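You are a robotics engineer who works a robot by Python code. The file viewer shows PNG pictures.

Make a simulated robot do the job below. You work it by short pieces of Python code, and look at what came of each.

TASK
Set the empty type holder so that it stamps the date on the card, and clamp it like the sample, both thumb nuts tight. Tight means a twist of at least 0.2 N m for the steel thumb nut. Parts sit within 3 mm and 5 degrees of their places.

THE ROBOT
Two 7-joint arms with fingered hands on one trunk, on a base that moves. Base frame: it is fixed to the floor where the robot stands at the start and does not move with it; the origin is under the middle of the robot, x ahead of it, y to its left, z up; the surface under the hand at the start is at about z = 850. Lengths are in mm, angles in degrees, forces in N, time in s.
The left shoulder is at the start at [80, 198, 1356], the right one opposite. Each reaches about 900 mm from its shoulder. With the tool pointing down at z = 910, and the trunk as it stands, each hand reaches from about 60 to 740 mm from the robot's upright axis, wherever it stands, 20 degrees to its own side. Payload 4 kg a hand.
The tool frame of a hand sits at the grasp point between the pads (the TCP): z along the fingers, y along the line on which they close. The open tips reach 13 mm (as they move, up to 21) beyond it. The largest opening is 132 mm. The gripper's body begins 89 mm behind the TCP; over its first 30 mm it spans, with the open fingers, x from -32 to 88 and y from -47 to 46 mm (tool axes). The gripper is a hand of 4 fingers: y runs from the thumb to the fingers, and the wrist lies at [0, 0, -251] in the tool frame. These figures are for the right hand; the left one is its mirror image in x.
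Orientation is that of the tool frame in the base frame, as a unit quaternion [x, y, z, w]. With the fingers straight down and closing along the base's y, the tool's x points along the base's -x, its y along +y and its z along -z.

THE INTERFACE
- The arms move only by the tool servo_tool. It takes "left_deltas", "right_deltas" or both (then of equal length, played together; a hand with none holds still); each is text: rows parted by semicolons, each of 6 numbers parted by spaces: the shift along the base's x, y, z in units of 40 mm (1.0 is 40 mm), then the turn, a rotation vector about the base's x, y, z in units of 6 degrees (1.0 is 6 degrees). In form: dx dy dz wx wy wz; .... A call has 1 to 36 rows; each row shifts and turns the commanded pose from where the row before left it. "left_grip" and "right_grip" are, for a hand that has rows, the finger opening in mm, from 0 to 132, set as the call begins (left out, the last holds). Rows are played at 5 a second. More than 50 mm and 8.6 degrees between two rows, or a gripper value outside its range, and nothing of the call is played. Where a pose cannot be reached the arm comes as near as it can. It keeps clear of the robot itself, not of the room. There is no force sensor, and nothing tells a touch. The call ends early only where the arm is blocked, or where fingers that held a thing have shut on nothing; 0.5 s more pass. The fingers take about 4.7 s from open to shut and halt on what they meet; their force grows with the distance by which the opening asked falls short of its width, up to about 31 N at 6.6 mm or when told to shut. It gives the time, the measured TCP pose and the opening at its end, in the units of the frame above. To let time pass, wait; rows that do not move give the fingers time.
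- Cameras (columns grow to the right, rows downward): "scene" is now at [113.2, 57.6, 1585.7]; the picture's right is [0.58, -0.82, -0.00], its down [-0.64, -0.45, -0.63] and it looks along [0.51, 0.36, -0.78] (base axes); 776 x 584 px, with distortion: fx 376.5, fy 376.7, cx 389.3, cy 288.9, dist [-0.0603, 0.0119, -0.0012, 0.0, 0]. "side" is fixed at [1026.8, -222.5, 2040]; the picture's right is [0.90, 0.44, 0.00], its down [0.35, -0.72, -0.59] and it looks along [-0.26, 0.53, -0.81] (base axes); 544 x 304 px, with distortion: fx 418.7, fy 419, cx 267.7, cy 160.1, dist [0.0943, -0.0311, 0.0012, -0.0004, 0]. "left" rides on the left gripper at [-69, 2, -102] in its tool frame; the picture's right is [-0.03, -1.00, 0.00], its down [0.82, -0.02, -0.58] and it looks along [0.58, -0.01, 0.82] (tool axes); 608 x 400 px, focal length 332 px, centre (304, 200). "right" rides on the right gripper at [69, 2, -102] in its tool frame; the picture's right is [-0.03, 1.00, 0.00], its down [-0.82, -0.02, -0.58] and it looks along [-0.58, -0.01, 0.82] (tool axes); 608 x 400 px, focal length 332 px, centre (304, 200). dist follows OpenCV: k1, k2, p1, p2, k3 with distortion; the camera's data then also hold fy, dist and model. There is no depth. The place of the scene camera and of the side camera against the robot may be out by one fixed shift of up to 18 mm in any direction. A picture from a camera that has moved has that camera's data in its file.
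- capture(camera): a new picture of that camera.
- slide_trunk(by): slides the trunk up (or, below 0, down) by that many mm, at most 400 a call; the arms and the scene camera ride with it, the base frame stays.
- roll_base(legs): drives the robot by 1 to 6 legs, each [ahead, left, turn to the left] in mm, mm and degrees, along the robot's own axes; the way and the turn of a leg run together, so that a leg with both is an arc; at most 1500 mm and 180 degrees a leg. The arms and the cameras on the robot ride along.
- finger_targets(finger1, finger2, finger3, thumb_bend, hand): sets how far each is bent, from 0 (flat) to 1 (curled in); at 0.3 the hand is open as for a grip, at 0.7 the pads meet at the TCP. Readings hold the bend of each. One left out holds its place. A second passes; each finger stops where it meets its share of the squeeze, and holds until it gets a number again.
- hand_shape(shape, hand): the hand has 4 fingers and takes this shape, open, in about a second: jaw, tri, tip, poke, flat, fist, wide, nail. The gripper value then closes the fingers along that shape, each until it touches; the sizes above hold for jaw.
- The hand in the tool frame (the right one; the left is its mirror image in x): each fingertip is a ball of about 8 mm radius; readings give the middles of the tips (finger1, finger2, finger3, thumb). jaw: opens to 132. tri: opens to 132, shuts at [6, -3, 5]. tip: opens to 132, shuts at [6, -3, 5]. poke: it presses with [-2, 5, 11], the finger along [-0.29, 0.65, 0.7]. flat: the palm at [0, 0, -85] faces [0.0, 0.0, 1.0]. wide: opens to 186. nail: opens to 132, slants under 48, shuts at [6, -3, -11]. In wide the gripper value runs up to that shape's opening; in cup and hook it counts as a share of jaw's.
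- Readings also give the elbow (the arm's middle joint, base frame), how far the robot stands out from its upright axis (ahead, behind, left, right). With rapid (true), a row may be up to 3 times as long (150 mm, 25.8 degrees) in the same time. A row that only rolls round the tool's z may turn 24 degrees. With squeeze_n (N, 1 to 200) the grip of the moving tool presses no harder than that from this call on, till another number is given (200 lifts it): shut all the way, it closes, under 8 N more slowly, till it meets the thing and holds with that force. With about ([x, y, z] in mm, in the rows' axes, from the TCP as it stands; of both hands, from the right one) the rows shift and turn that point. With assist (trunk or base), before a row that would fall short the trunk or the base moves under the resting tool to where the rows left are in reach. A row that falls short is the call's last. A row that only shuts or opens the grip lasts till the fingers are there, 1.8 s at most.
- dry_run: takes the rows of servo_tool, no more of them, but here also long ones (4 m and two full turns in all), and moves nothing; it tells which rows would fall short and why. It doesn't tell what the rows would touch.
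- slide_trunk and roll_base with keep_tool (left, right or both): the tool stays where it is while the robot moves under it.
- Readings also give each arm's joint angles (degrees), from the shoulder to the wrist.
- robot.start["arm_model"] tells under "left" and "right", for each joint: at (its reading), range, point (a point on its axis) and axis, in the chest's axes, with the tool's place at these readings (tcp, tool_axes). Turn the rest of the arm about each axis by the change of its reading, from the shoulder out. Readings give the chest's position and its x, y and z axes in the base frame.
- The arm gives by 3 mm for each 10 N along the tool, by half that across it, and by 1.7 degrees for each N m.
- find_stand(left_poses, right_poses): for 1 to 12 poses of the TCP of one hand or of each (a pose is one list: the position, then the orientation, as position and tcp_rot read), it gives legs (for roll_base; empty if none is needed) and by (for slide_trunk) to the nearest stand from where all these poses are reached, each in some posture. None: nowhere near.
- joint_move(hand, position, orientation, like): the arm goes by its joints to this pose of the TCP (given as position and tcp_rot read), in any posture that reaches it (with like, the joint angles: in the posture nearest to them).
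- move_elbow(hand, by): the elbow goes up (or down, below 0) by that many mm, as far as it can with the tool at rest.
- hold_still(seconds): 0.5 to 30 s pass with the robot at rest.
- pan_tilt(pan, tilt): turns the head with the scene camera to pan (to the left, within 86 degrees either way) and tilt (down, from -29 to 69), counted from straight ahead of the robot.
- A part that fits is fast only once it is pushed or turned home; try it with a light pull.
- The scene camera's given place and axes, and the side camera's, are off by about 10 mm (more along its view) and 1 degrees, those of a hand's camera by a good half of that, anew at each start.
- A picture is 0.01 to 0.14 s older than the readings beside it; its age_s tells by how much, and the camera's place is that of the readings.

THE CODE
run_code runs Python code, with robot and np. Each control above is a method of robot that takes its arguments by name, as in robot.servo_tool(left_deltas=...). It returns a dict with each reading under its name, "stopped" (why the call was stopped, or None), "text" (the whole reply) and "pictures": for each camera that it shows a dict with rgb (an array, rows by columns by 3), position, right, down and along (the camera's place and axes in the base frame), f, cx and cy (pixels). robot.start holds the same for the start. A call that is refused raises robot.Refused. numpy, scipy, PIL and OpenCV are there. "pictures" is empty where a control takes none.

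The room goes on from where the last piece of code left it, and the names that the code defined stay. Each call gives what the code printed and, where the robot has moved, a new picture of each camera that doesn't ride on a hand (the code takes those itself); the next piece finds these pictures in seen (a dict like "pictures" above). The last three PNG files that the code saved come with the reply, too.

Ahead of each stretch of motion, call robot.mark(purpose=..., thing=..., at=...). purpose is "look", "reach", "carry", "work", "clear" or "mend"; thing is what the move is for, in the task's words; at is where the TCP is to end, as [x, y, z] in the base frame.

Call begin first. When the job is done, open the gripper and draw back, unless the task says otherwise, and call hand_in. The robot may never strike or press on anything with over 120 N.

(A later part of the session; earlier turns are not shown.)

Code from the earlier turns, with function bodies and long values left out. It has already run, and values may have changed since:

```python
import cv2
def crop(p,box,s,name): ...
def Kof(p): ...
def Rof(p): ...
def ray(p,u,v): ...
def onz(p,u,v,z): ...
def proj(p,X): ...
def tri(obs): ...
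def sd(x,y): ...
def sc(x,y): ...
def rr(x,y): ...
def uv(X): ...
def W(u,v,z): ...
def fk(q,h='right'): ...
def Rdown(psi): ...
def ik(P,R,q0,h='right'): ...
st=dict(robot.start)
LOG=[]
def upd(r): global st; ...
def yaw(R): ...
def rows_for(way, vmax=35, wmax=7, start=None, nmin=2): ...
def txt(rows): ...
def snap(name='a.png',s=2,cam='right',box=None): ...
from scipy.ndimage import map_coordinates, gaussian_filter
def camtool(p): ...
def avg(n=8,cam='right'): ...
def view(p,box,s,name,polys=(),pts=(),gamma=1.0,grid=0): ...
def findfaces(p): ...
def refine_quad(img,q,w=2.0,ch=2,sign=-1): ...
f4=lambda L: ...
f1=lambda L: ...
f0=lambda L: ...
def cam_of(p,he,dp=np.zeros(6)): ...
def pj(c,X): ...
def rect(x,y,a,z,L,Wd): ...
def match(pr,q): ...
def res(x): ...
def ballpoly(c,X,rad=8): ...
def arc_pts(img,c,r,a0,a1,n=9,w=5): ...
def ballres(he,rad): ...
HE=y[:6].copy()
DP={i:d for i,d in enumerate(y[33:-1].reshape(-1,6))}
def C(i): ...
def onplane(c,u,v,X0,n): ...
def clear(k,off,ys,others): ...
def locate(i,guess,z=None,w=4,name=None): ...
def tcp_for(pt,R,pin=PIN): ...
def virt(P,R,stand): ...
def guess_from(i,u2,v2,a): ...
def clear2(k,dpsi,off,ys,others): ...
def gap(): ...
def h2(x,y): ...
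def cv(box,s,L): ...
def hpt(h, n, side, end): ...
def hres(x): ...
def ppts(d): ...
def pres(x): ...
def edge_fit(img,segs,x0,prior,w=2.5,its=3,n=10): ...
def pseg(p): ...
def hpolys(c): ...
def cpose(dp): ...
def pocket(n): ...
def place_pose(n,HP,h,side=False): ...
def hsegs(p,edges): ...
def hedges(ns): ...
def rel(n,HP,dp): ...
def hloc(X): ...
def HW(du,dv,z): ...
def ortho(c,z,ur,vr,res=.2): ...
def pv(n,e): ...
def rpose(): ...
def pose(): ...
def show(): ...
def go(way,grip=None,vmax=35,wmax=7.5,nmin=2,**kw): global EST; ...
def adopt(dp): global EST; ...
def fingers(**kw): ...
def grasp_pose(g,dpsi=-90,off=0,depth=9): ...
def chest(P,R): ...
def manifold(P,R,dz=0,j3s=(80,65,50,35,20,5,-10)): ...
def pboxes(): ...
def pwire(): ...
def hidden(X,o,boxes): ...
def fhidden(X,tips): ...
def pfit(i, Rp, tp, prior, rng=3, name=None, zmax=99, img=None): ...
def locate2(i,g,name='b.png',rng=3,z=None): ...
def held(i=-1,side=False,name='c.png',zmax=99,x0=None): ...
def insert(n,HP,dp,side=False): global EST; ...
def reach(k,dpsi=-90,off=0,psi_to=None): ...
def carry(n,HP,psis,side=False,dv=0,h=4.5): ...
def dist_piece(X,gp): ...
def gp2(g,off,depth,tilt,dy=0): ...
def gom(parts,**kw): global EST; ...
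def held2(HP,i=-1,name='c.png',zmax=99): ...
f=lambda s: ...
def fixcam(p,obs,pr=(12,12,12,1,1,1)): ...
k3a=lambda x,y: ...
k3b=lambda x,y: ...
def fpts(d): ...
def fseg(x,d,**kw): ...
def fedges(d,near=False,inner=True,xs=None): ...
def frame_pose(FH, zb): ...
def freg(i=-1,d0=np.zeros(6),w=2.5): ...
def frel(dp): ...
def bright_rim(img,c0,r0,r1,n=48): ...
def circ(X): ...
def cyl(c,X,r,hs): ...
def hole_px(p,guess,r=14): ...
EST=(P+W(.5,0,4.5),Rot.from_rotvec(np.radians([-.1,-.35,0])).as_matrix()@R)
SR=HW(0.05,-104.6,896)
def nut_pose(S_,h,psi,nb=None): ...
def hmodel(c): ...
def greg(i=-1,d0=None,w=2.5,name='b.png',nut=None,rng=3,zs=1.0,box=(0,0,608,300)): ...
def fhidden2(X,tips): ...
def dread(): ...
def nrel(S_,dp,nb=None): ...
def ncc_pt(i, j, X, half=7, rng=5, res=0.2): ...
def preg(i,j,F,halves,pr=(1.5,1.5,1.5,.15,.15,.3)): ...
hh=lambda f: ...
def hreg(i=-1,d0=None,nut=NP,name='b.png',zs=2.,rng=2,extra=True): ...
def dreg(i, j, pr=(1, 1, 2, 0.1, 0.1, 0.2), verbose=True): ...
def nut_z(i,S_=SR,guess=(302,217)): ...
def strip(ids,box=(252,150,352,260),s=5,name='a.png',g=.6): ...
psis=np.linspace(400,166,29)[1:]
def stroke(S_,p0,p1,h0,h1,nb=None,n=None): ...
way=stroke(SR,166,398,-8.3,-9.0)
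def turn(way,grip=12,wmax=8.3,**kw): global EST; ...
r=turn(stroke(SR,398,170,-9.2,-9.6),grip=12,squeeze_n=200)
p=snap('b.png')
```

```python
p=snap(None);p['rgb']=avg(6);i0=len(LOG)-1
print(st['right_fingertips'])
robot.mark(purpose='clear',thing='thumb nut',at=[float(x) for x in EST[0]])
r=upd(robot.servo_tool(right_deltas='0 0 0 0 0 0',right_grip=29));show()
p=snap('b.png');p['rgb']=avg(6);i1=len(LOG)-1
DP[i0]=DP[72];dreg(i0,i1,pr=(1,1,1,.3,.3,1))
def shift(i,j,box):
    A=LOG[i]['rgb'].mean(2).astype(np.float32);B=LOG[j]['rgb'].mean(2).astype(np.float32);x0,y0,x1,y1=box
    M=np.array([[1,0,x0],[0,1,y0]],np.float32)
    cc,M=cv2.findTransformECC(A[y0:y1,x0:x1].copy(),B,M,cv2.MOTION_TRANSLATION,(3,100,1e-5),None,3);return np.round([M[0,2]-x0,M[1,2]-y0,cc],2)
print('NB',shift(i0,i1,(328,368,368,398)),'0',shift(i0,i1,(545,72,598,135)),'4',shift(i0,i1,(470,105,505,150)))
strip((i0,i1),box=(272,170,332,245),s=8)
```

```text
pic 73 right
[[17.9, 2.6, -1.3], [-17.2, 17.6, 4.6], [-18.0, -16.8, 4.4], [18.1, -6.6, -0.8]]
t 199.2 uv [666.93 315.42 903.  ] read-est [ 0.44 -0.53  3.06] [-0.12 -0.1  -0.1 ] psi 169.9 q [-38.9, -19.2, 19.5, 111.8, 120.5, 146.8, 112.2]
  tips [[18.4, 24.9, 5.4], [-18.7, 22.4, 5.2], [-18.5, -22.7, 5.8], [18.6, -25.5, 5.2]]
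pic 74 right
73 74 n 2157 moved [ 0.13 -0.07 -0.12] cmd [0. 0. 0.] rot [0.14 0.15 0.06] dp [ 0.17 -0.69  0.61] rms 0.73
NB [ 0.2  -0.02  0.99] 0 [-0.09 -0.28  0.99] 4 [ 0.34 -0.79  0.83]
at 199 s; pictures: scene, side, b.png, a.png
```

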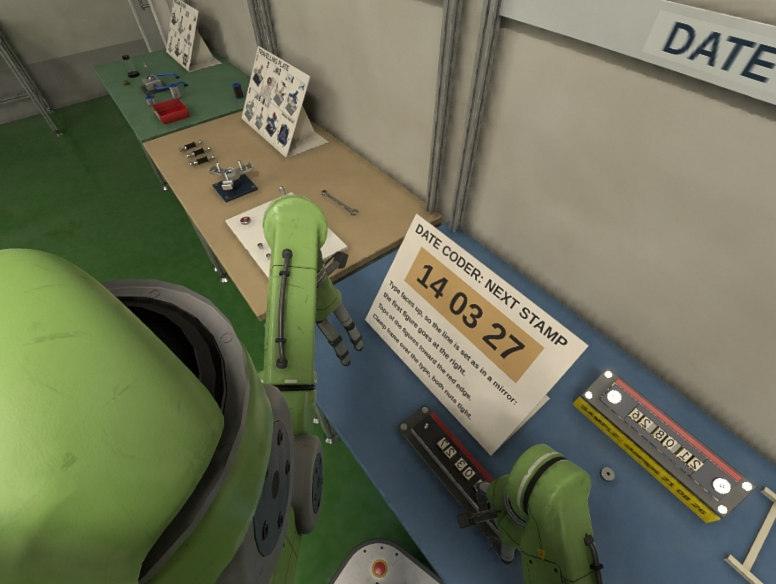

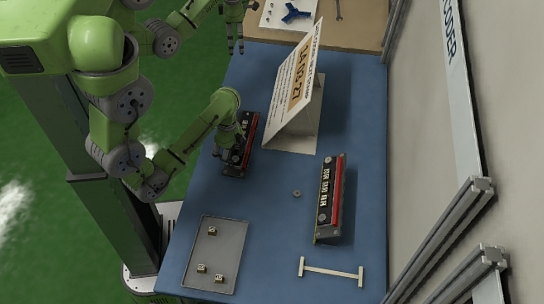

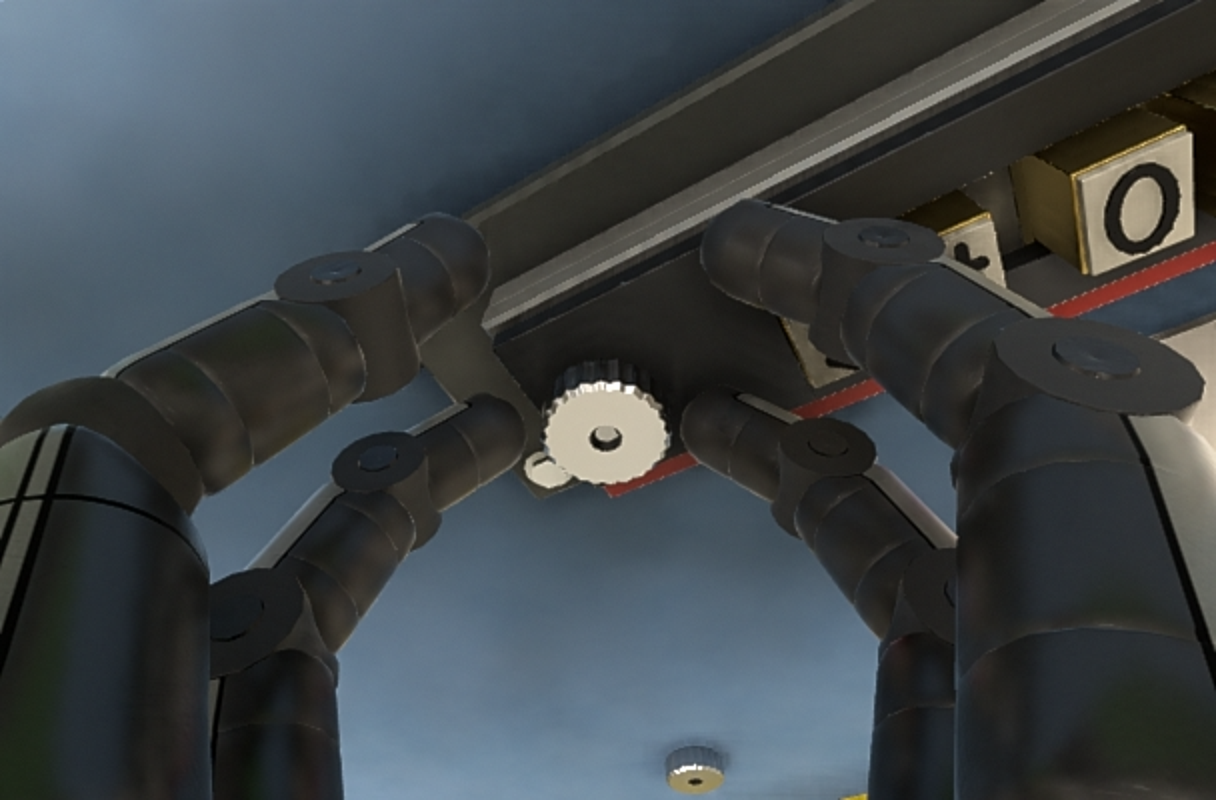

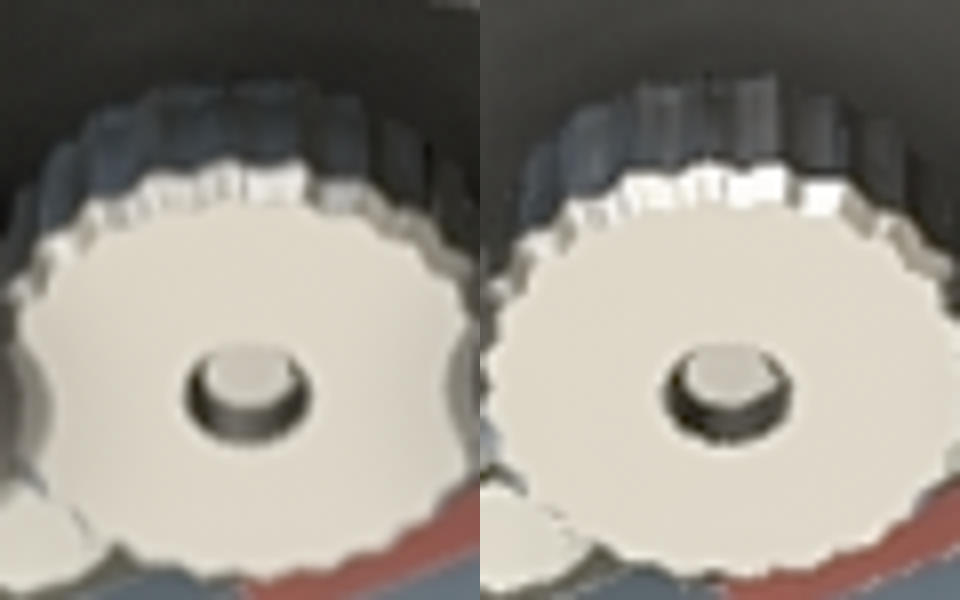

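```python
def back(S_,p0,p1,h,nb=None,grip=34):
    way=stroke(S_,p0,p1,h,h,nb)
    robot.mark(purpose='reach',thing='thumb nut',at=[float(x) for x in way[-1][0]])
    go(way,grip=grip,wmax=8.4);p=snap(None);p['rgb']=avg(4);return len(LOG)-1
ia=back(SR,170,400,-9.6)
r=turn(stroke(SR,400,170,-9.7,-10.1),grip=15,squeeze_n=200)
p=snap('b.png');p['rgb']=avg(4);ib=len(LOG)-1
if not r.get('stopped'):
    dreg(71,ia);nut_z(ia);dreg(72,ib);nut_z(ib)
    print('NB',shift(74,ib,(328,368,368,397)),'0',shift(74,ib,(545,72,598,135)))
strip((71,ia,ib),box=(272,170,332,245),s=8)
```

```text
t 205.4 uv [700.46 314.38 902.8 ] read-est [ 1.16 -0.97  2.86] [-0.47 -0.05 -0.38] psi 39.6 q [-33.5, -34.8, 54.5, 84.4, 131.6, 131.8, -111.8]
  tips [[17.9, 26.9, 5.5], [-17.6, 25.0, 5.4], [-18.0, -24.8, 4.6], [18.6, -25.5, 5.2]]
pic 75 right
t 212.7 uv [667.59 315.54 900.4 ] read-est [ 1.1  -0.41  0.96] [-0.13 -0.22 -0.1 ] psi 169.9 q [-38.8, -18.5, 18.2, 112.6, 120.2, 147.2, 111.9]
  tips [[18.0, 0.4, -2.0], [-17.9, 17.9, 3.7], [-18.4, -16.9, 4.0], [18.5, -8.8, -0.6]]
pic 76 right
71 75 n 2696 moved [-0.32  0.64 -0.21] cmd [-0.25  0.58 -0.6 ] rot [-0.22 -0.13 -0.19] dp [-0.85  0.15  1.1 ] rms 0.71
75 nut top z 899.12 resid px [-0.39  0.  ]
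72 76 n 3304 moved [ 0.24 -0.14  0.05] cmd [ 0.   0.  -0.5] rot [ 0.05 -0.01  0.04] dp [ 0.28 -0.77  1.28] rms 0.58
76 nut top z 899.54 resid px [ 0.28 -0.  ]
NB [-0.37  0.02  0.99] 0 [ 0.64 -0.41  0.99]
at 215 s; pictures: scene, side, b.png, a.png
```

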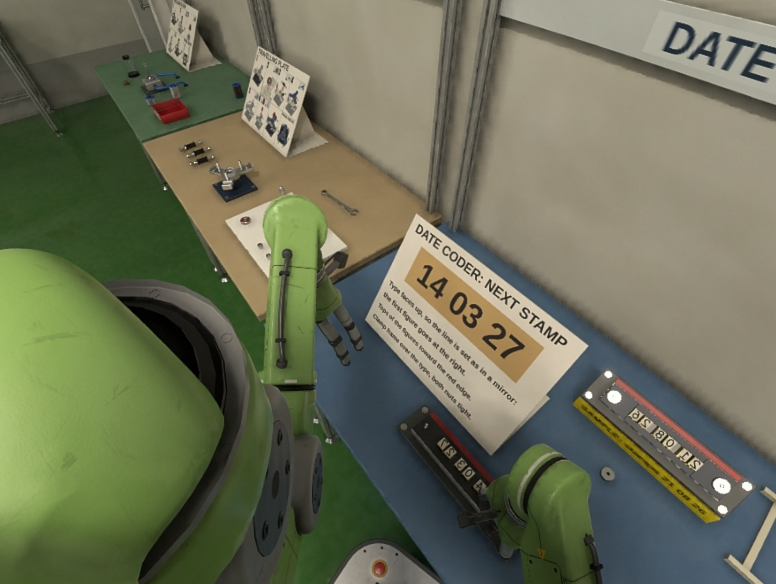

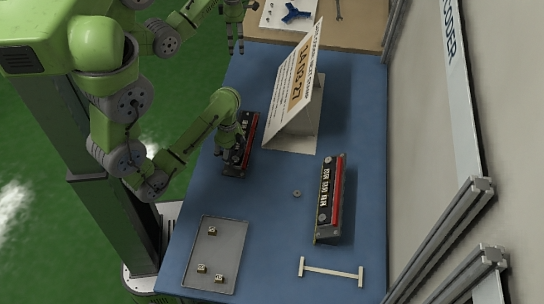

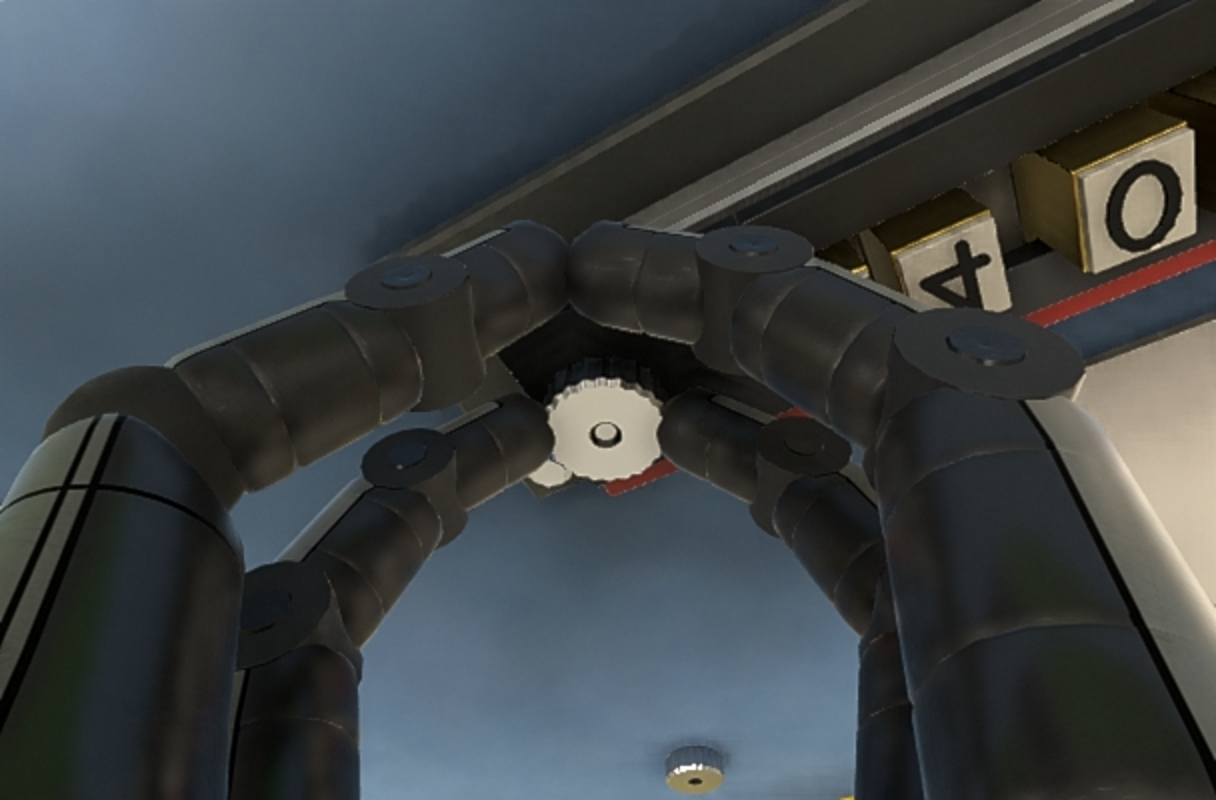

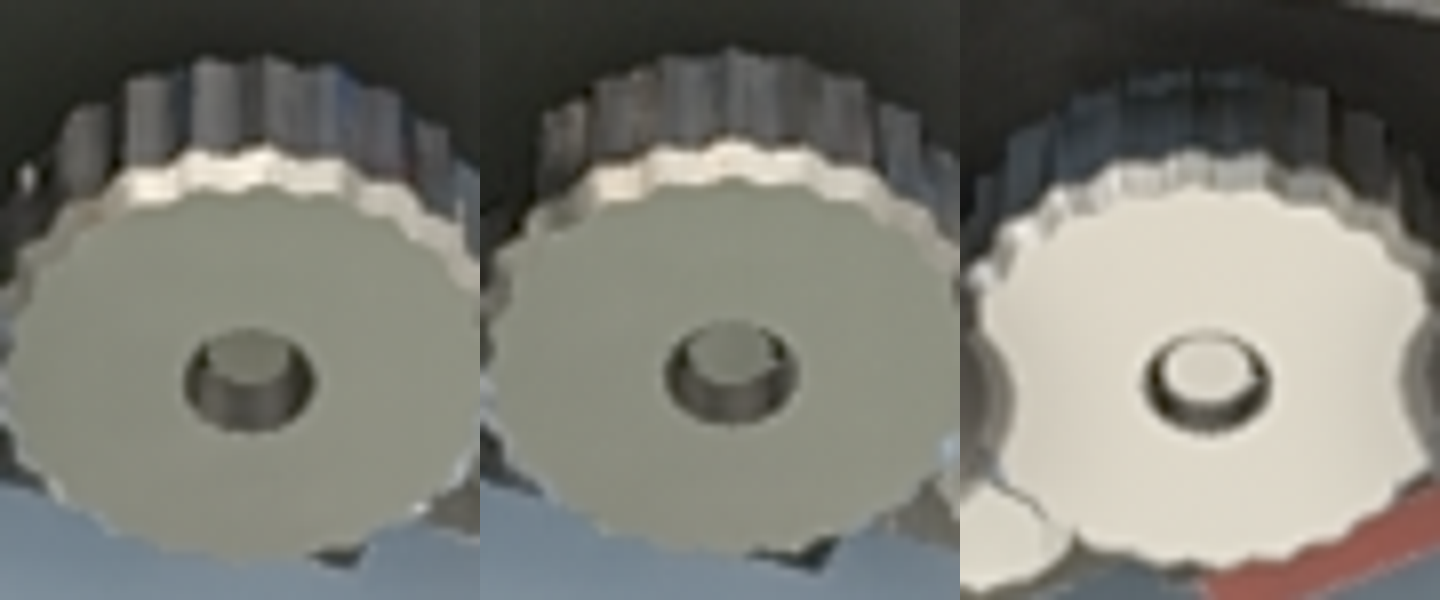

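```python
ia=back(SR,170,402,-8.9)
r=turn(stroke(SR,402,166,-9.1,-9.2),grip=15)
p=snap('b.png');p['rgb']=avg(4);ib=len(LOG)-1
if not r.get('stopped'):
    dreg(75,ia);nut_z(ia);dreg(70,ib);nut_z(ib)
    print('NB',shift(70,ib,(348,366,388,396)),'0',shift(70,ib,(540,55,595,118)))
strip((75,ia,ib),box=(272,170,332,245),s=8)
```

```text
t 221.5 uv [699.03 315.21 901.9 ] read-est [ 0.   -0.71  1.26] [-0.26  0.02 -0.27] psi 41.7 q [-33.3, -34.6, 53.8, 85.2, 131.8, 131.8, -114.1]
  tips [[17.4, 24.9, 5.2], [-17.7, 24.5, 5.1], [-17.8, -24.9, 5.1], [18.0, -25.0, 5.3]]
pic 77 right
t 228.8 uv [668.98 316.39 905.9 ] read-est [ 1.9  -0.68  5.56] [ 0.06 -0.47 -0.59] psi 165.4 q [-38.9, -17.6, 17.7, 113.2, 118.3, 149.2, 114.6]
  tips [[18.6, 3.9, -0.9], [-17.3, 14.0, 4.3], [-17.8, -15.3, 2.7], [18.0, -9.6, -0.1]]
pic 78 right
75 77 n 2630 moved [0.52 0.15 0.39] cmd [-0.27  0.57  0.7 ] rot [0.34 0.04 0.2 ] dp [-0.06 -0.27  0.79] rms 0.69
77 nut top z 898.42 resid px [-0.02 -0.  ]
70 78 n 2923 moved [ 1.68 -0.    3.79] cmd [ 0.   0.  -0.5] rot [ 0.2  -0.14 -0.17] dp [ 1.62 -0.65  5.23] rms 0.77
78 nut top z 899.04 resid px [ 0.22 -0.  ]
Traceback (most recent call last):
  File "code97", line 6, in <module>
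    print('NB',shift(70,ib,(348,366,388,396)),'0',shift(70,ib,(540,55,595,118)))
               ~~~~~^^^^^^^^^^^^^^^^^^^^^^^^^
  File "code95", line 10, in shift
    cc,M=cv2.findTransformECC(A[y0:y1,x0:x1].copy(),B,M,cv2.MOTION_TRANSLATION,(3,100,1e-5),None,3);return np.round([M[0,2]-x0,M[1,2]-y0,cc],2)
         ~~~~~~~~~~~~~~~~~~~~^^^^^^^^^^^^^^^^^^^^^^^^^^^^^^^^^^^^^^^^^^^^^^^^^^^^^^^^^^^^^^^^^^^^^^
cv2.error: OpenCV(4.12.0) /io/opencv/modules/video/src/ecc.cpp:589: error: (-7:Iterations do not converge) The algorithm stopped before its convergence. The correlation is going to be minimized. Images may be uncorrelated or non-overlapped in function 'findTransformECC'
at 229 s; pictures: scene, side, b.png
```

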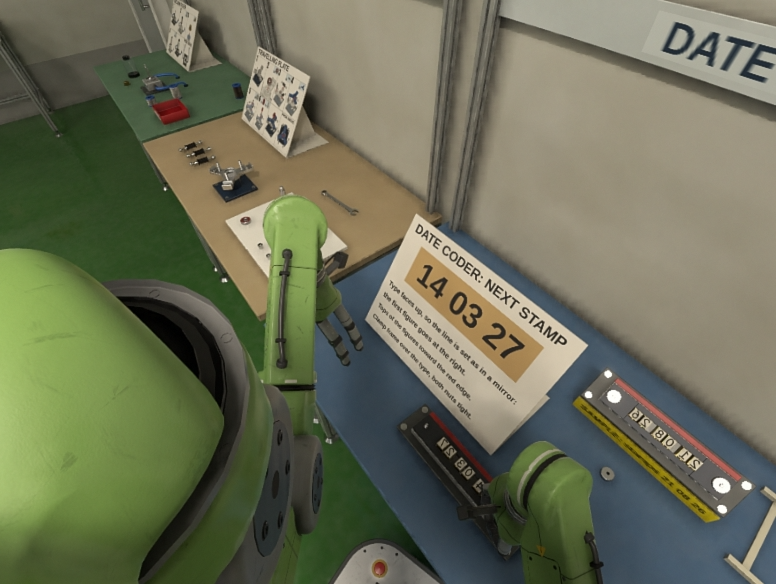

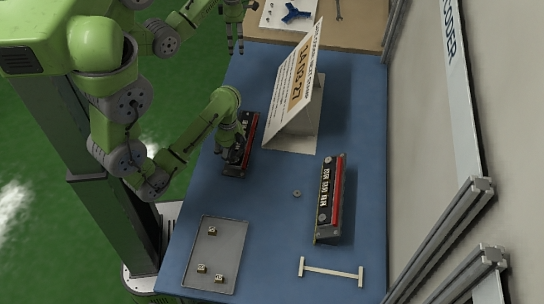

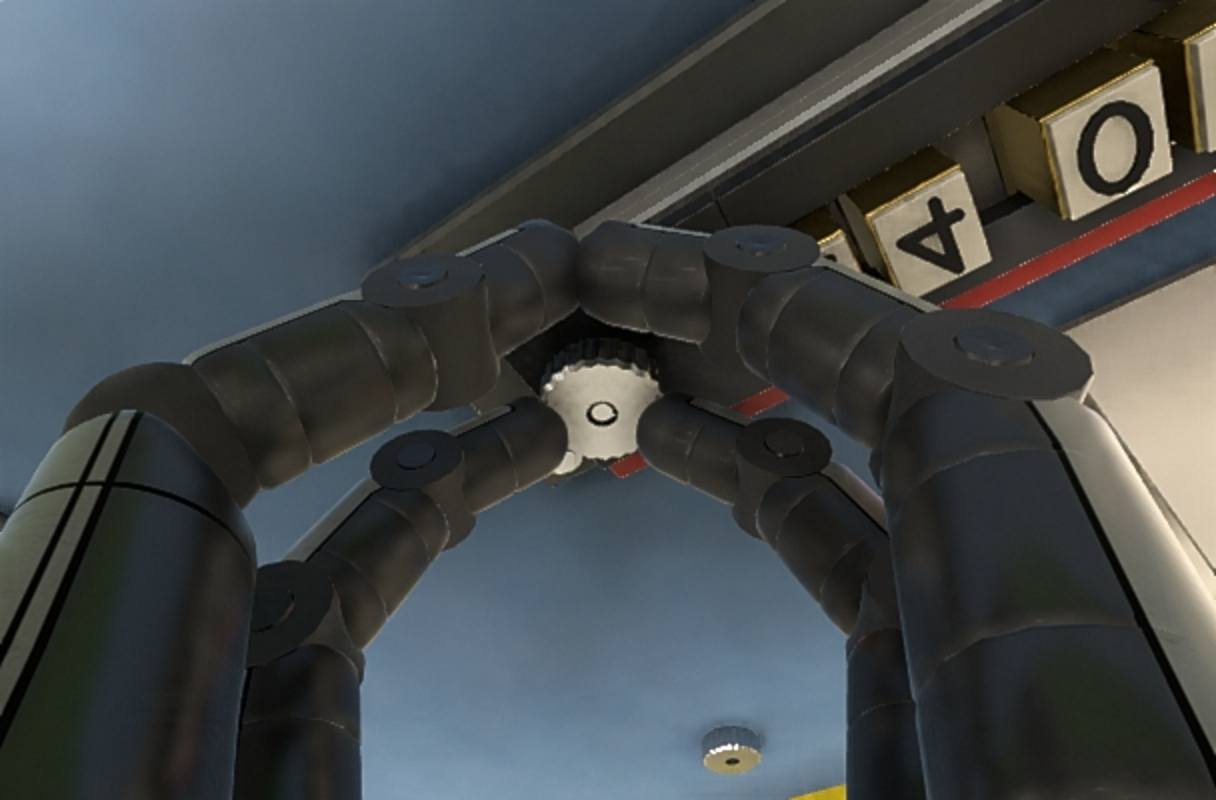

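```python
way=stroke(SR,166,176,-5.5,-5.5)+stroke(SR,176,200,-5.5,-9.6)
robot.mark(purpose='reach',thing='thumb nut',at=[float(x) for x in way[-1][0]])
go(way,grip=33,wmax=4.5);p=snap('b.png');p['rgb']=avg(6);ia=len(LOG)-1
dreg(74,ia);nut_z(ia)
strip((76,78,ia),box=(272,165,332,245),s=8)
```

```text
t 231.1 uv [664.78 306.88 903.1 ] read-est [0.08 0.12 3.16] [-0.34 -0.06 -0.19] psi 199.8 q [-37.9, -21.9, 21.9, 111.7, 121.2, 146.0, 82.1]
  tips [[17.6, 25.2, 6.2], [-18.2, 24.7, 5.4], [-17.6, -24.6, 5.3], [18.2, -25.2, 4.8]]
pic 79 right
74 79 n 702 moved [ -1.84 -10.47   1.57] cmd [-1.8 -9.2  0. ] rot [-0.03 -0.   -0.01] dp [ 0.12 -1.97  2.18] rms 1.01
79 nut top z 898.62 resid px [ 4.02 -0.08]
at 231 s; pictures: scene, side, b.png, a.png
```

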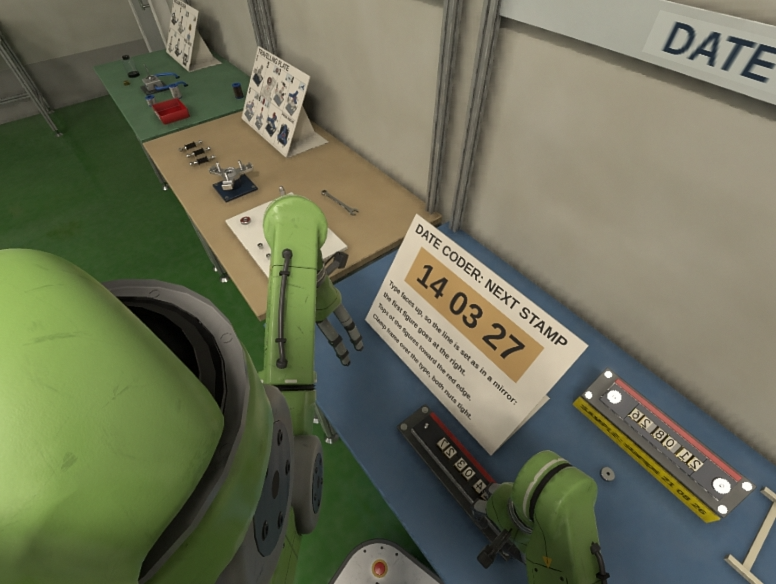

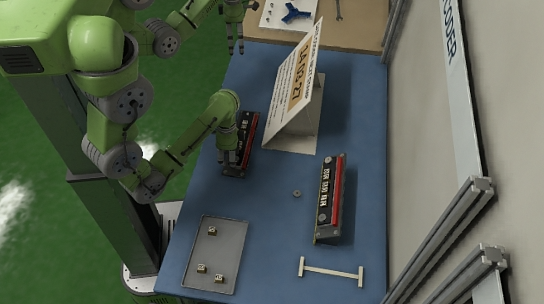

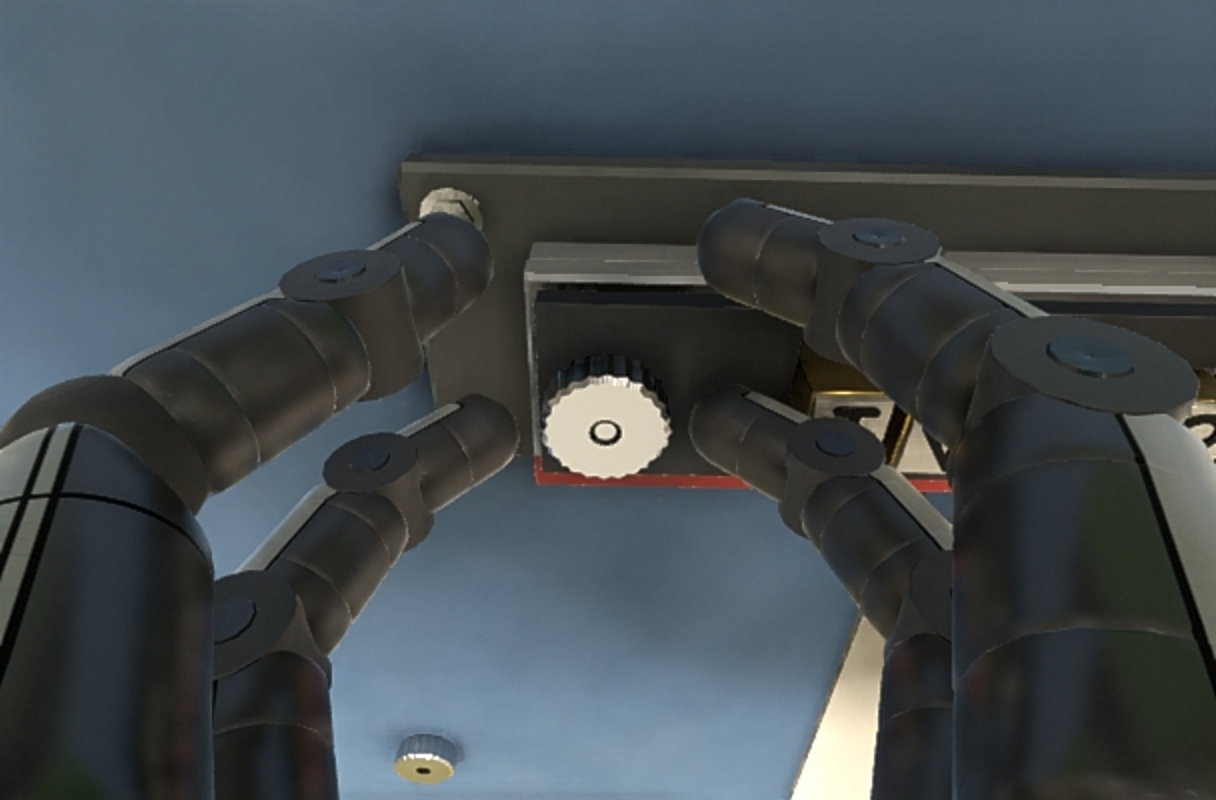

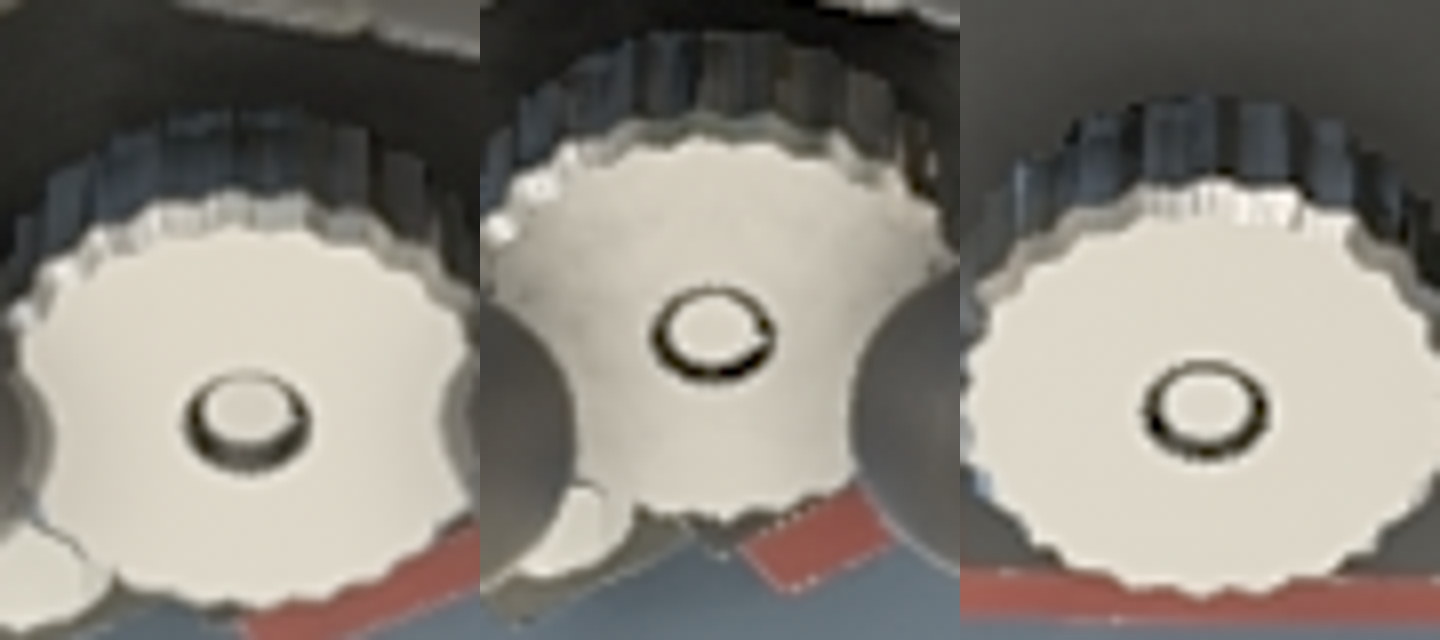

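```python
def phase(i,S_=SR,ztop=898.6,guess=(302,216),ks=(18,20,22,24)):
    p=LOG[i];c=cam_of(p,HE,np.zeros(6));g=gaussian_filter(p['rgb'].astype(float).mean(2),.6)
    X=onz(c,*guess,ztop)
    # centre from the dark ring of the bore
    th=np.radians(np.arange(0,360,10));best=(1e9,X)
    for a in np.arange(-3,3.01,.1):
        for b in np.arange(-3,3.01,.1):
            Y=X+[a,b,0];f=lambda r:map_coordinates(g,pj(c,Y+np.c_[r*np.cos(th),r*np.sin(th),0*th])[:,::-1].T,order=1).mean()
            s_=f(2.8)-f(3.7)
            if s_<best[0]: best=(s_,Y)
    X=best[1];ps=yaw(p['R']);out=[]
    for lo,hi,rr in((-54,54,np.arange(10.2,11.3,.2)),(126,234,np.arange(11.0,12.3,.2))):
        t=np.radians(ps+np.arange(lo,hi,.5));v=np.mean([map_coordinates(g,pj(c,X+np.c_[r*np.cos(t),r*np.sin(t),0*t])[:,::-1].T,order=1) for r in rr],0)
        v=v-gaussian_filter(v,18);A={k:(v*np.exp(1j*k*t)).mean() for k in ks};k=max(A,key=lambda k:abs(A[k]))
        out.append((k,round(abs(A[20]),1),round(np.degrees(np.angle(A[20]))/20%18,1)))
    print(i,'psi %.1f'%ps,'centre px',pj(c,X)[0],'knurl phase (of 18 deg)',out)
phase(79)
r=turn(stroke(SR,200,173,-9.7,-9.7),grip=12,wmax=3)
ps=[robot.capture(camera='right') for k in range(3)];print([q['clock'] if 'clock' in q else None for q in ps])
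for q in ps:
    p=q['pictures']['right'];p['P'],p['R']=pose();p['tips']=np.array(st['right_fingertips']);p['cam']='right';LOG.append(p)
p=snap('b.png');p['rgb']=avg(6);ib=len(LOG)-1
phase(80);phase(ib)
strip((79,80,ib),box=(262,165,342,245),s=6)
```

```text
79 psi 200.0 centre px [302.08 215.81] knurl phase (of 18 deg) [(24, np.float64(1.7), np.float64(8.0)), (24, np.float64(2.3), np.float64(16.6))]
t 234.4 uv [666.63 315.82 902.7 ] read-est [0.53 0.73 2.86] [ 0.    0.   -0.22] psi 172.8 q [-38.5, -18.2, 17.6, 113.0, 120.4, 147.2, 108.6]
  tips [[17.9, 4.2, -0.8], [-17.7, 16.9, 5.4], [-18.6, -18.1, 5.0], [17.8, -8.0, -0.5]]
[None, None, None]
pic 83 right
80 psi 173.0 centre px [300.58 215.56] knurl phase (of 18 deg) [(20, np.float64(2.5), np.float64(2.0)), (24, np.float64(1.5), np.float64(0.6))]
83 psi 173.0 centre px [300.93 215.93] knurl phase (of 18 deg) [(24, np.float64(0.8), np.float64(16.7)), (24, np.float64(1.6), np.float64(15.1))]
at 238 s; pictures: scene, side, b.png, a.png
```

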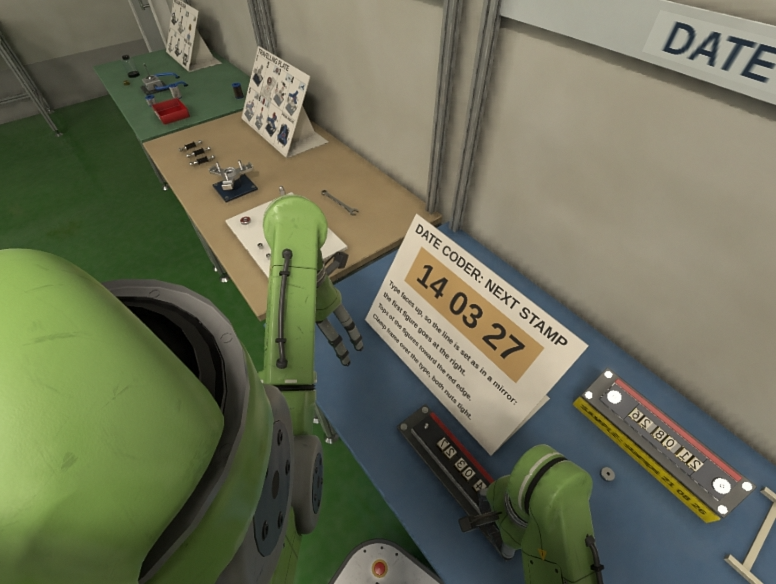

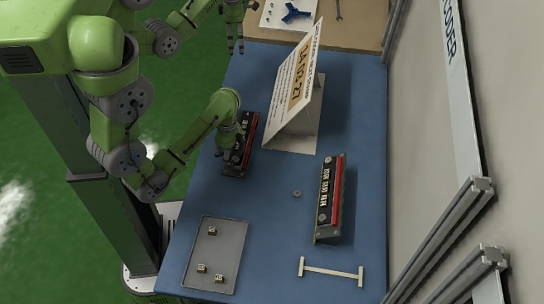

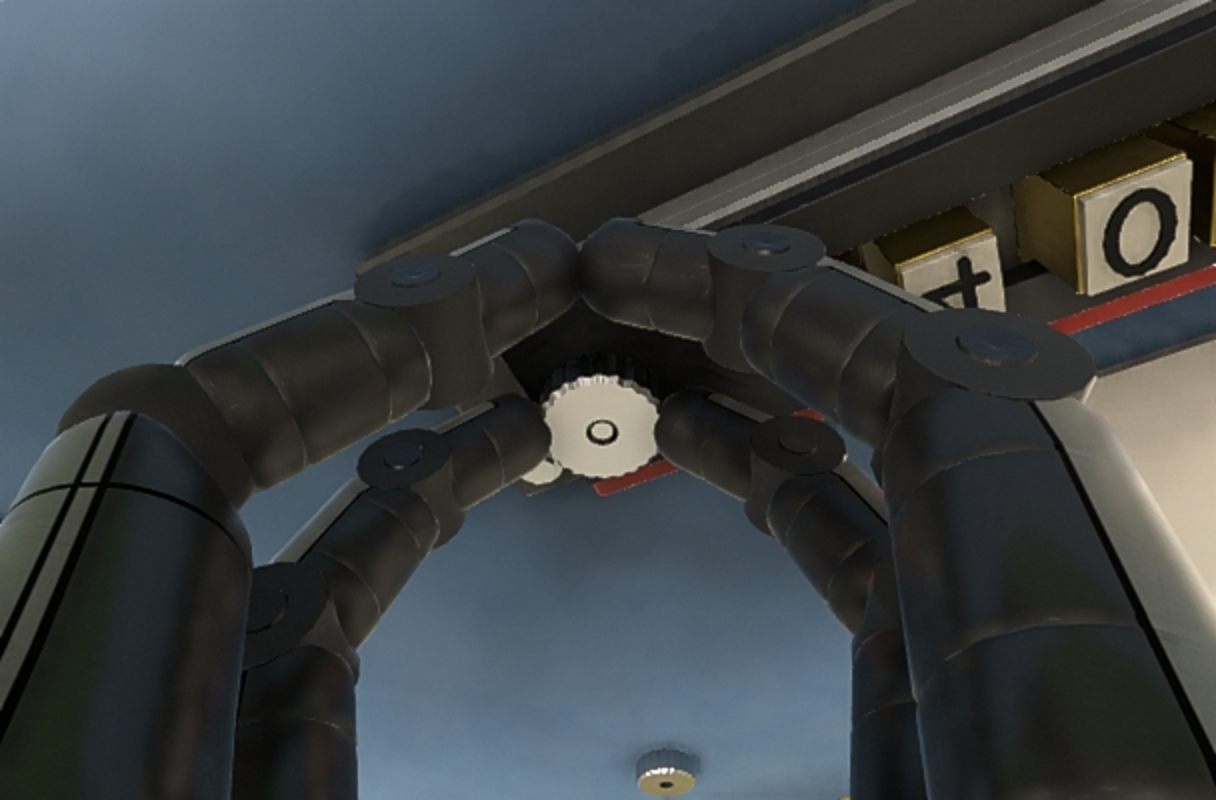

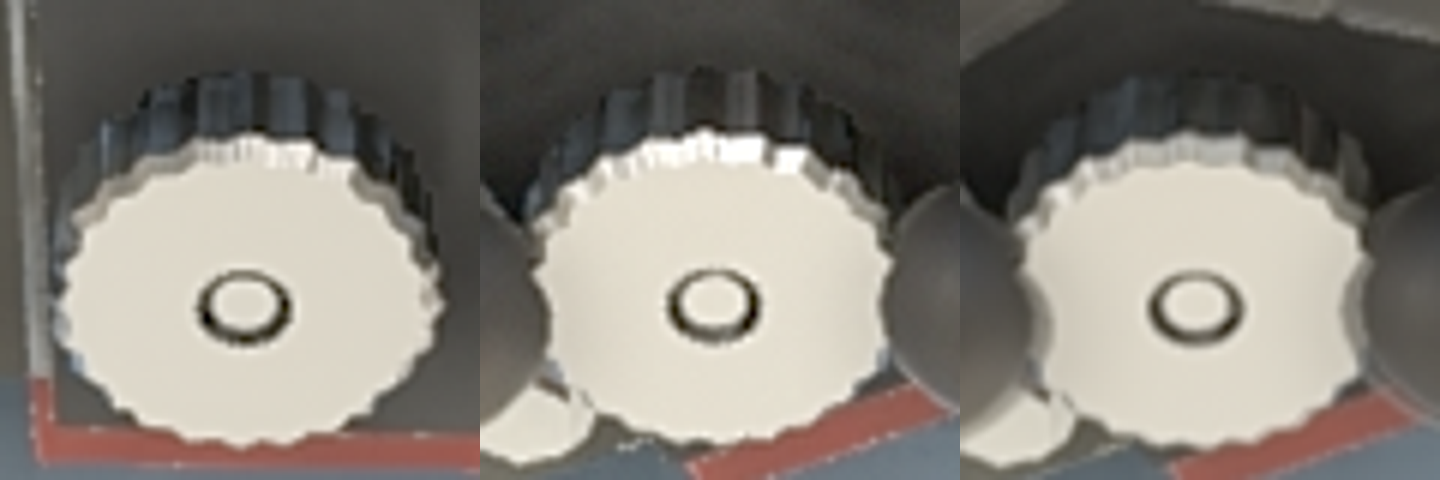

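```python
def phase(i,S_=SR,ztop=898.6,guess=(302,216),K=24):
    p=LOG[i];c=cam_of(p,HE,np.zeros(6));g=gaussian_filter(p['rgb'].astype(float).mean(2),.6)
    X=onz(c,*guess,ztop)
    th=np.radians(np.arange(0,360,10));best=(1e9,X);ring=lambda r:np.c_[r*np.cos(th),r*np.sin(th),0*th]
    for stp,rg in((.4,3.2),(.05,.4)):
        X=best[1]
        for a in np.arange(-rg,rg+.01,stp):
            for b in np.arange(-rg,rg+.01,stp):
                Y=X+[a,b,0];f=lambda r:map_coordinates(g,pj(c,Y+ring(r))[:,::-1].T,order=1).mean()
                s_=f(2.8)-f(3.9)
                if s_<best[0]: best=(s_,Y)
    X=best[1];ps=yaw(p['R']);out=[]
    for lo,hi,rr in((-45,45,np.arange(10.6,11.6,.2)),(135,225,np.arange(10.8,12.3,.2))):
        t=np.radians(ps+np.arange(lo,hi,.5));v=np.mean([map_coordinates(g,pj(c,X+np.c_[r*np.cos(t),r*np.sin(t),0*t])[:,::-1].T,order=1) for r in rr],0)
        v=v-gaussian_filter(v,15);A=(v*np.exp(1j*K*t)).mean()
        out.append('amp %.1f phase %.1f'%(abs(A),np.degrees(np.angle(A))/K%(360/K)))
    print(i,'psi %.1f'%ps,'centre px',pj(c,X)[0],out)
p=snap(None);p['rgb']=avg(4)
for i in (79,80,81,82,84): phase(i)
phase(78,guess=(300.5,206.5))
for i in (81,82,84): print(i,'NB',shift(80,i,(313,370,353,398)),'0',shift(80,i,(545,85,595,145)),'card',shift(80,i,(555,160,604,185)))
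strip((80,81,82,84),box=(230,100,370,250),s=3)
```

```text
pic 84 right
79 psi 200.0 centre px [302.2  215.84] ['amp 3.6 phase 1.8', 'amp 7.5 phase 0.9']
80 psi 173.0 centre px [300.56 215.46] ['amp 2.2 phase 12.0', 'amp 8.4 phase 8.5']
81 psi 173.0 centre px [300.82 216.05] ['amp 5.6 phase 8.2', 'amp 7.8 phase 8.7']
82 psi 173.0 centre px [300.88 216.35] ['amp 5.1 phase 8.1', 'amp 6.4 phase 9.3']
84 psi 173.0 centre px [300.88 215.73] ['amp 4.1 phase 8.5', 'amp 6.9 phase 8.6']
78 psi 166.0 centre px [300.72 206.34] ['amp 6.5 phase 0.6', 'amp 2.8 phase 1.4']
81 NB [0.26 0.36 0.99] 0 [1.09 0.6  0.99] card [1.84 0.19 1.  ]
82 NB [0.25 0.71 0.99] 0 [1.61 0.83 0.99] card [3.52 0.08 1.  ]
84 NB [0.16 0.13 0.99] 0 [0.55 0.5  0.99] card [1.5  0.06 1.  ]
at 241 s; pictures: a.png
```

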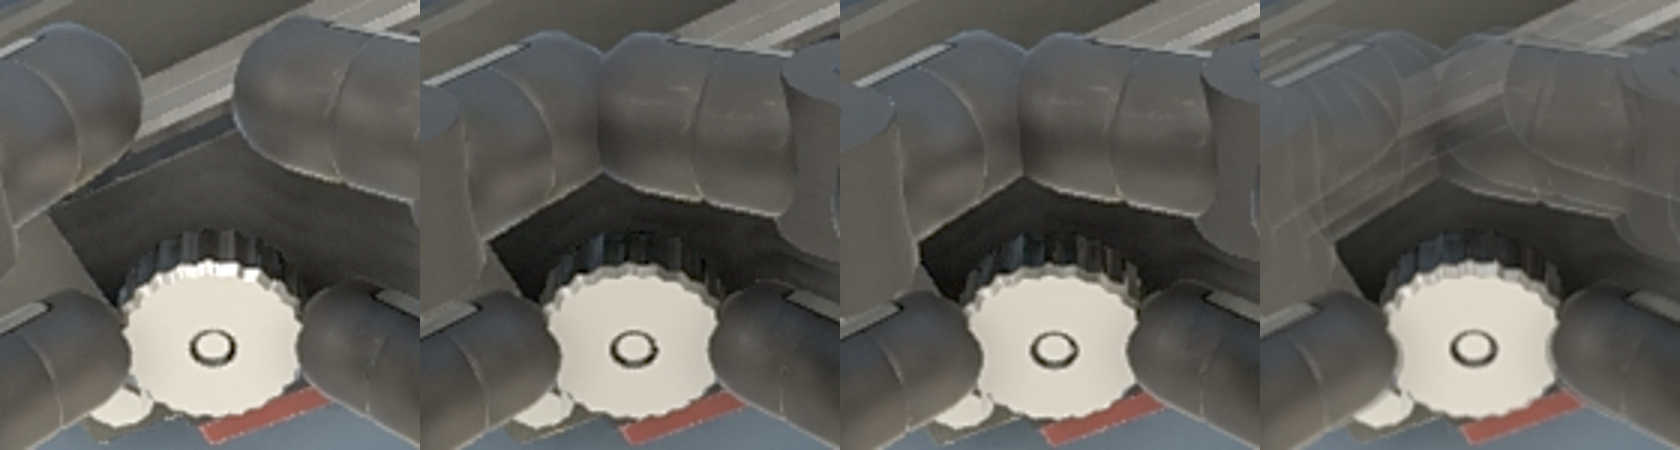

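```python
r=turn(stroke(SR,173,165.5,-9.7,-9.7),grip=0,wmax=2)
print({k:r[k] for k in ('right_gripper_width','right_bend')})
n0=len(LOG)
for k in range(3): snap(None)
for i in range(n0,n0+3): phase(i)
strip(range(n0,n0+3),box=(230,100,370,250),s=3)
```

```text
t 249.7 uv [667.47 316.93 901.5 ] read-est [ 0.31 -0.28  1.66] [-0.03 -0.23 -0.09] psi 165.4 q [-38.8, -17.3, 16.5, 113.4, 119.9, 147.6, 116.0]
  tips [[18.1, 9.8, 1.7], [-18.1, 18.1, 5.0], [-18.6, -18.1, 5.0], [17.2, -12.1, 0.3]]
{'right_gripper_width': 22.2, 'right_bend': [0.71, 0.64, 0.64, 0.64]}
pic 85 right
pic 86 right
pic 87 right
85 psi 165.5 centre px [301.93 216.87] ['amp 5.8 phase 2.2', 'amp 5.7 phase 2.7']
86 psi 165.5 centre px [301.89 216.77] ['amp 4.8 phase 2.2', 'amp 7.0 phase 2.6']
87 psi 165.5 centre px [301.5  216.12] ['amp 2.7 phase 6.2', 'amp 8.0 phase 2.8']
at 251 s; pictures: scene, side, a.png
```

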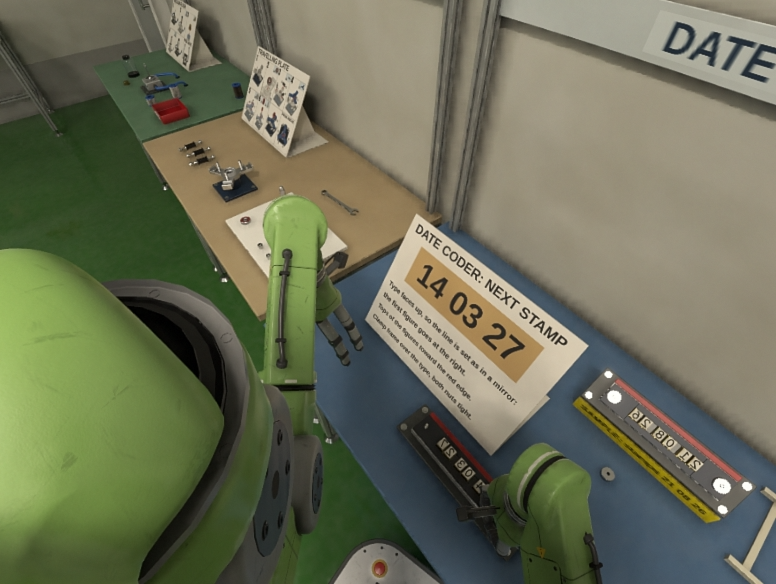

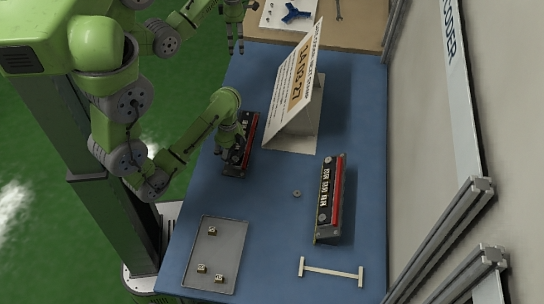

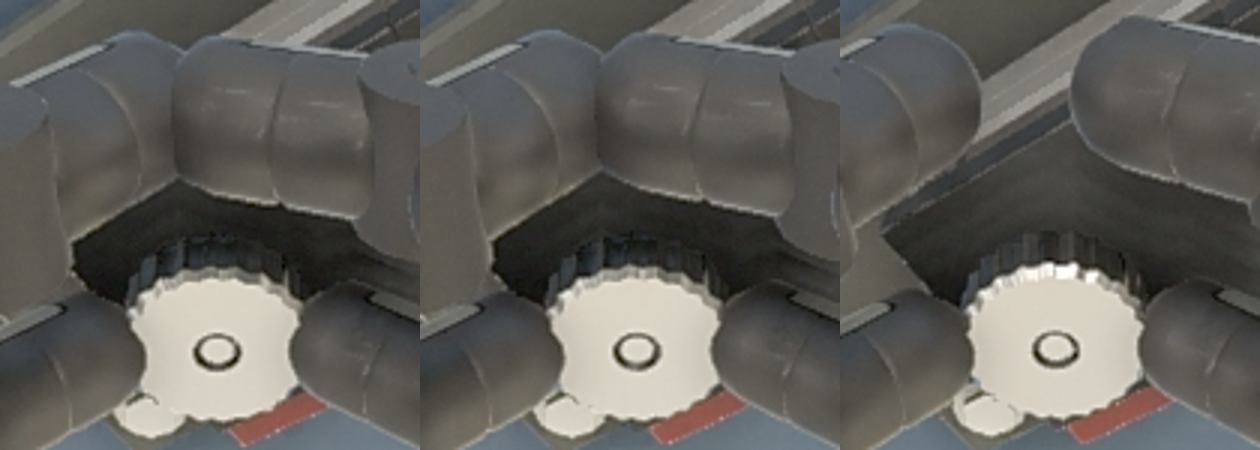

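```python
ia=back(SR,165.5,400,-9.3);phase(ia,guess=(302,215))
robot.mark(purpose='work',thing='thumb nut',at=[float(x) for x in EST[0]])
fingers(finger2=.7,finger3=.7)
n0=len(LOG)
for k in range(3): snap(None)
for i in range(n0,n0+3): phase(i,guess=(302,214))
dreg(77,ia);dreg(ia,n0+2)
strip(range(n0-1,n0+3),box=(230,100,370,250),s=3)
```

```text
t 257.7 uv [699.58 314.95 903.7 ] read-est [ 0.29 -0.4   3.46] [-0.36 -0.01 -0.23] psi 39.8 q [-33.4, -34.0, 52.7, 86.1, 131.1, 132.8, -112.7]
  tips [[19.0, 25.3, 4.9], [-18.2, 24.8, 5.3], [-18.2, -25.2, 4.4], [18.2, -25.4, 5.0]]
pic 88 right
88 psi 40.0 centre px [302.7  212.44] ['amp 5.2 phase 11.9', 'amp 2.9 phase 4.9']
t 258.6 uv [699.54 315.17 903.2 ] read-est [ 0.25 -0.18  2.96] [-0.29  0.14 -0.23] psi 39.8 q [-33.3, -34.0, 52.9, 86.0, 131.0, 133.0, -112.8]
  tips [[19.0, 25.3, 4.9], [-17.9, 19.6, 8.6], [-17.9, -18.3, 7.7], [18.2, -25.4, 5.0]]
pic 89 right
pic 90 right
pic 91 right
89 psi 40.0 centre px [303.11 211.68] ['amp 4.8 phase 12.1', 'amp 3.5 phase 4.8']
90 psi 40.0 centre px [303.11 211.68] ['amp 4.7 phase 12.1', 'amp 3.5 phase 4.8']
91 psi 40.0 centre px [303.11 211.68] ['amp 5.4 phase 12.1', 'amp 3.8 phase 4.8']
77 88 n 2698 moved [-0.52 -0.15  0.87] cmd [ 0.27 -0.57 -0.4 ] rot [-0.09  0.06  0.01] dp [-0.85  0.16  2.06] rms 0.58
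88 91 n 2538 moved [0.13 0.17 0.7 ] cmd [0. 0. 0.] rot [ 0.11 -0.04 -0.18] dp [-0.72  0.32  2.76] rms 0.58
at 259 s; pictures: scene, side, a.png
```

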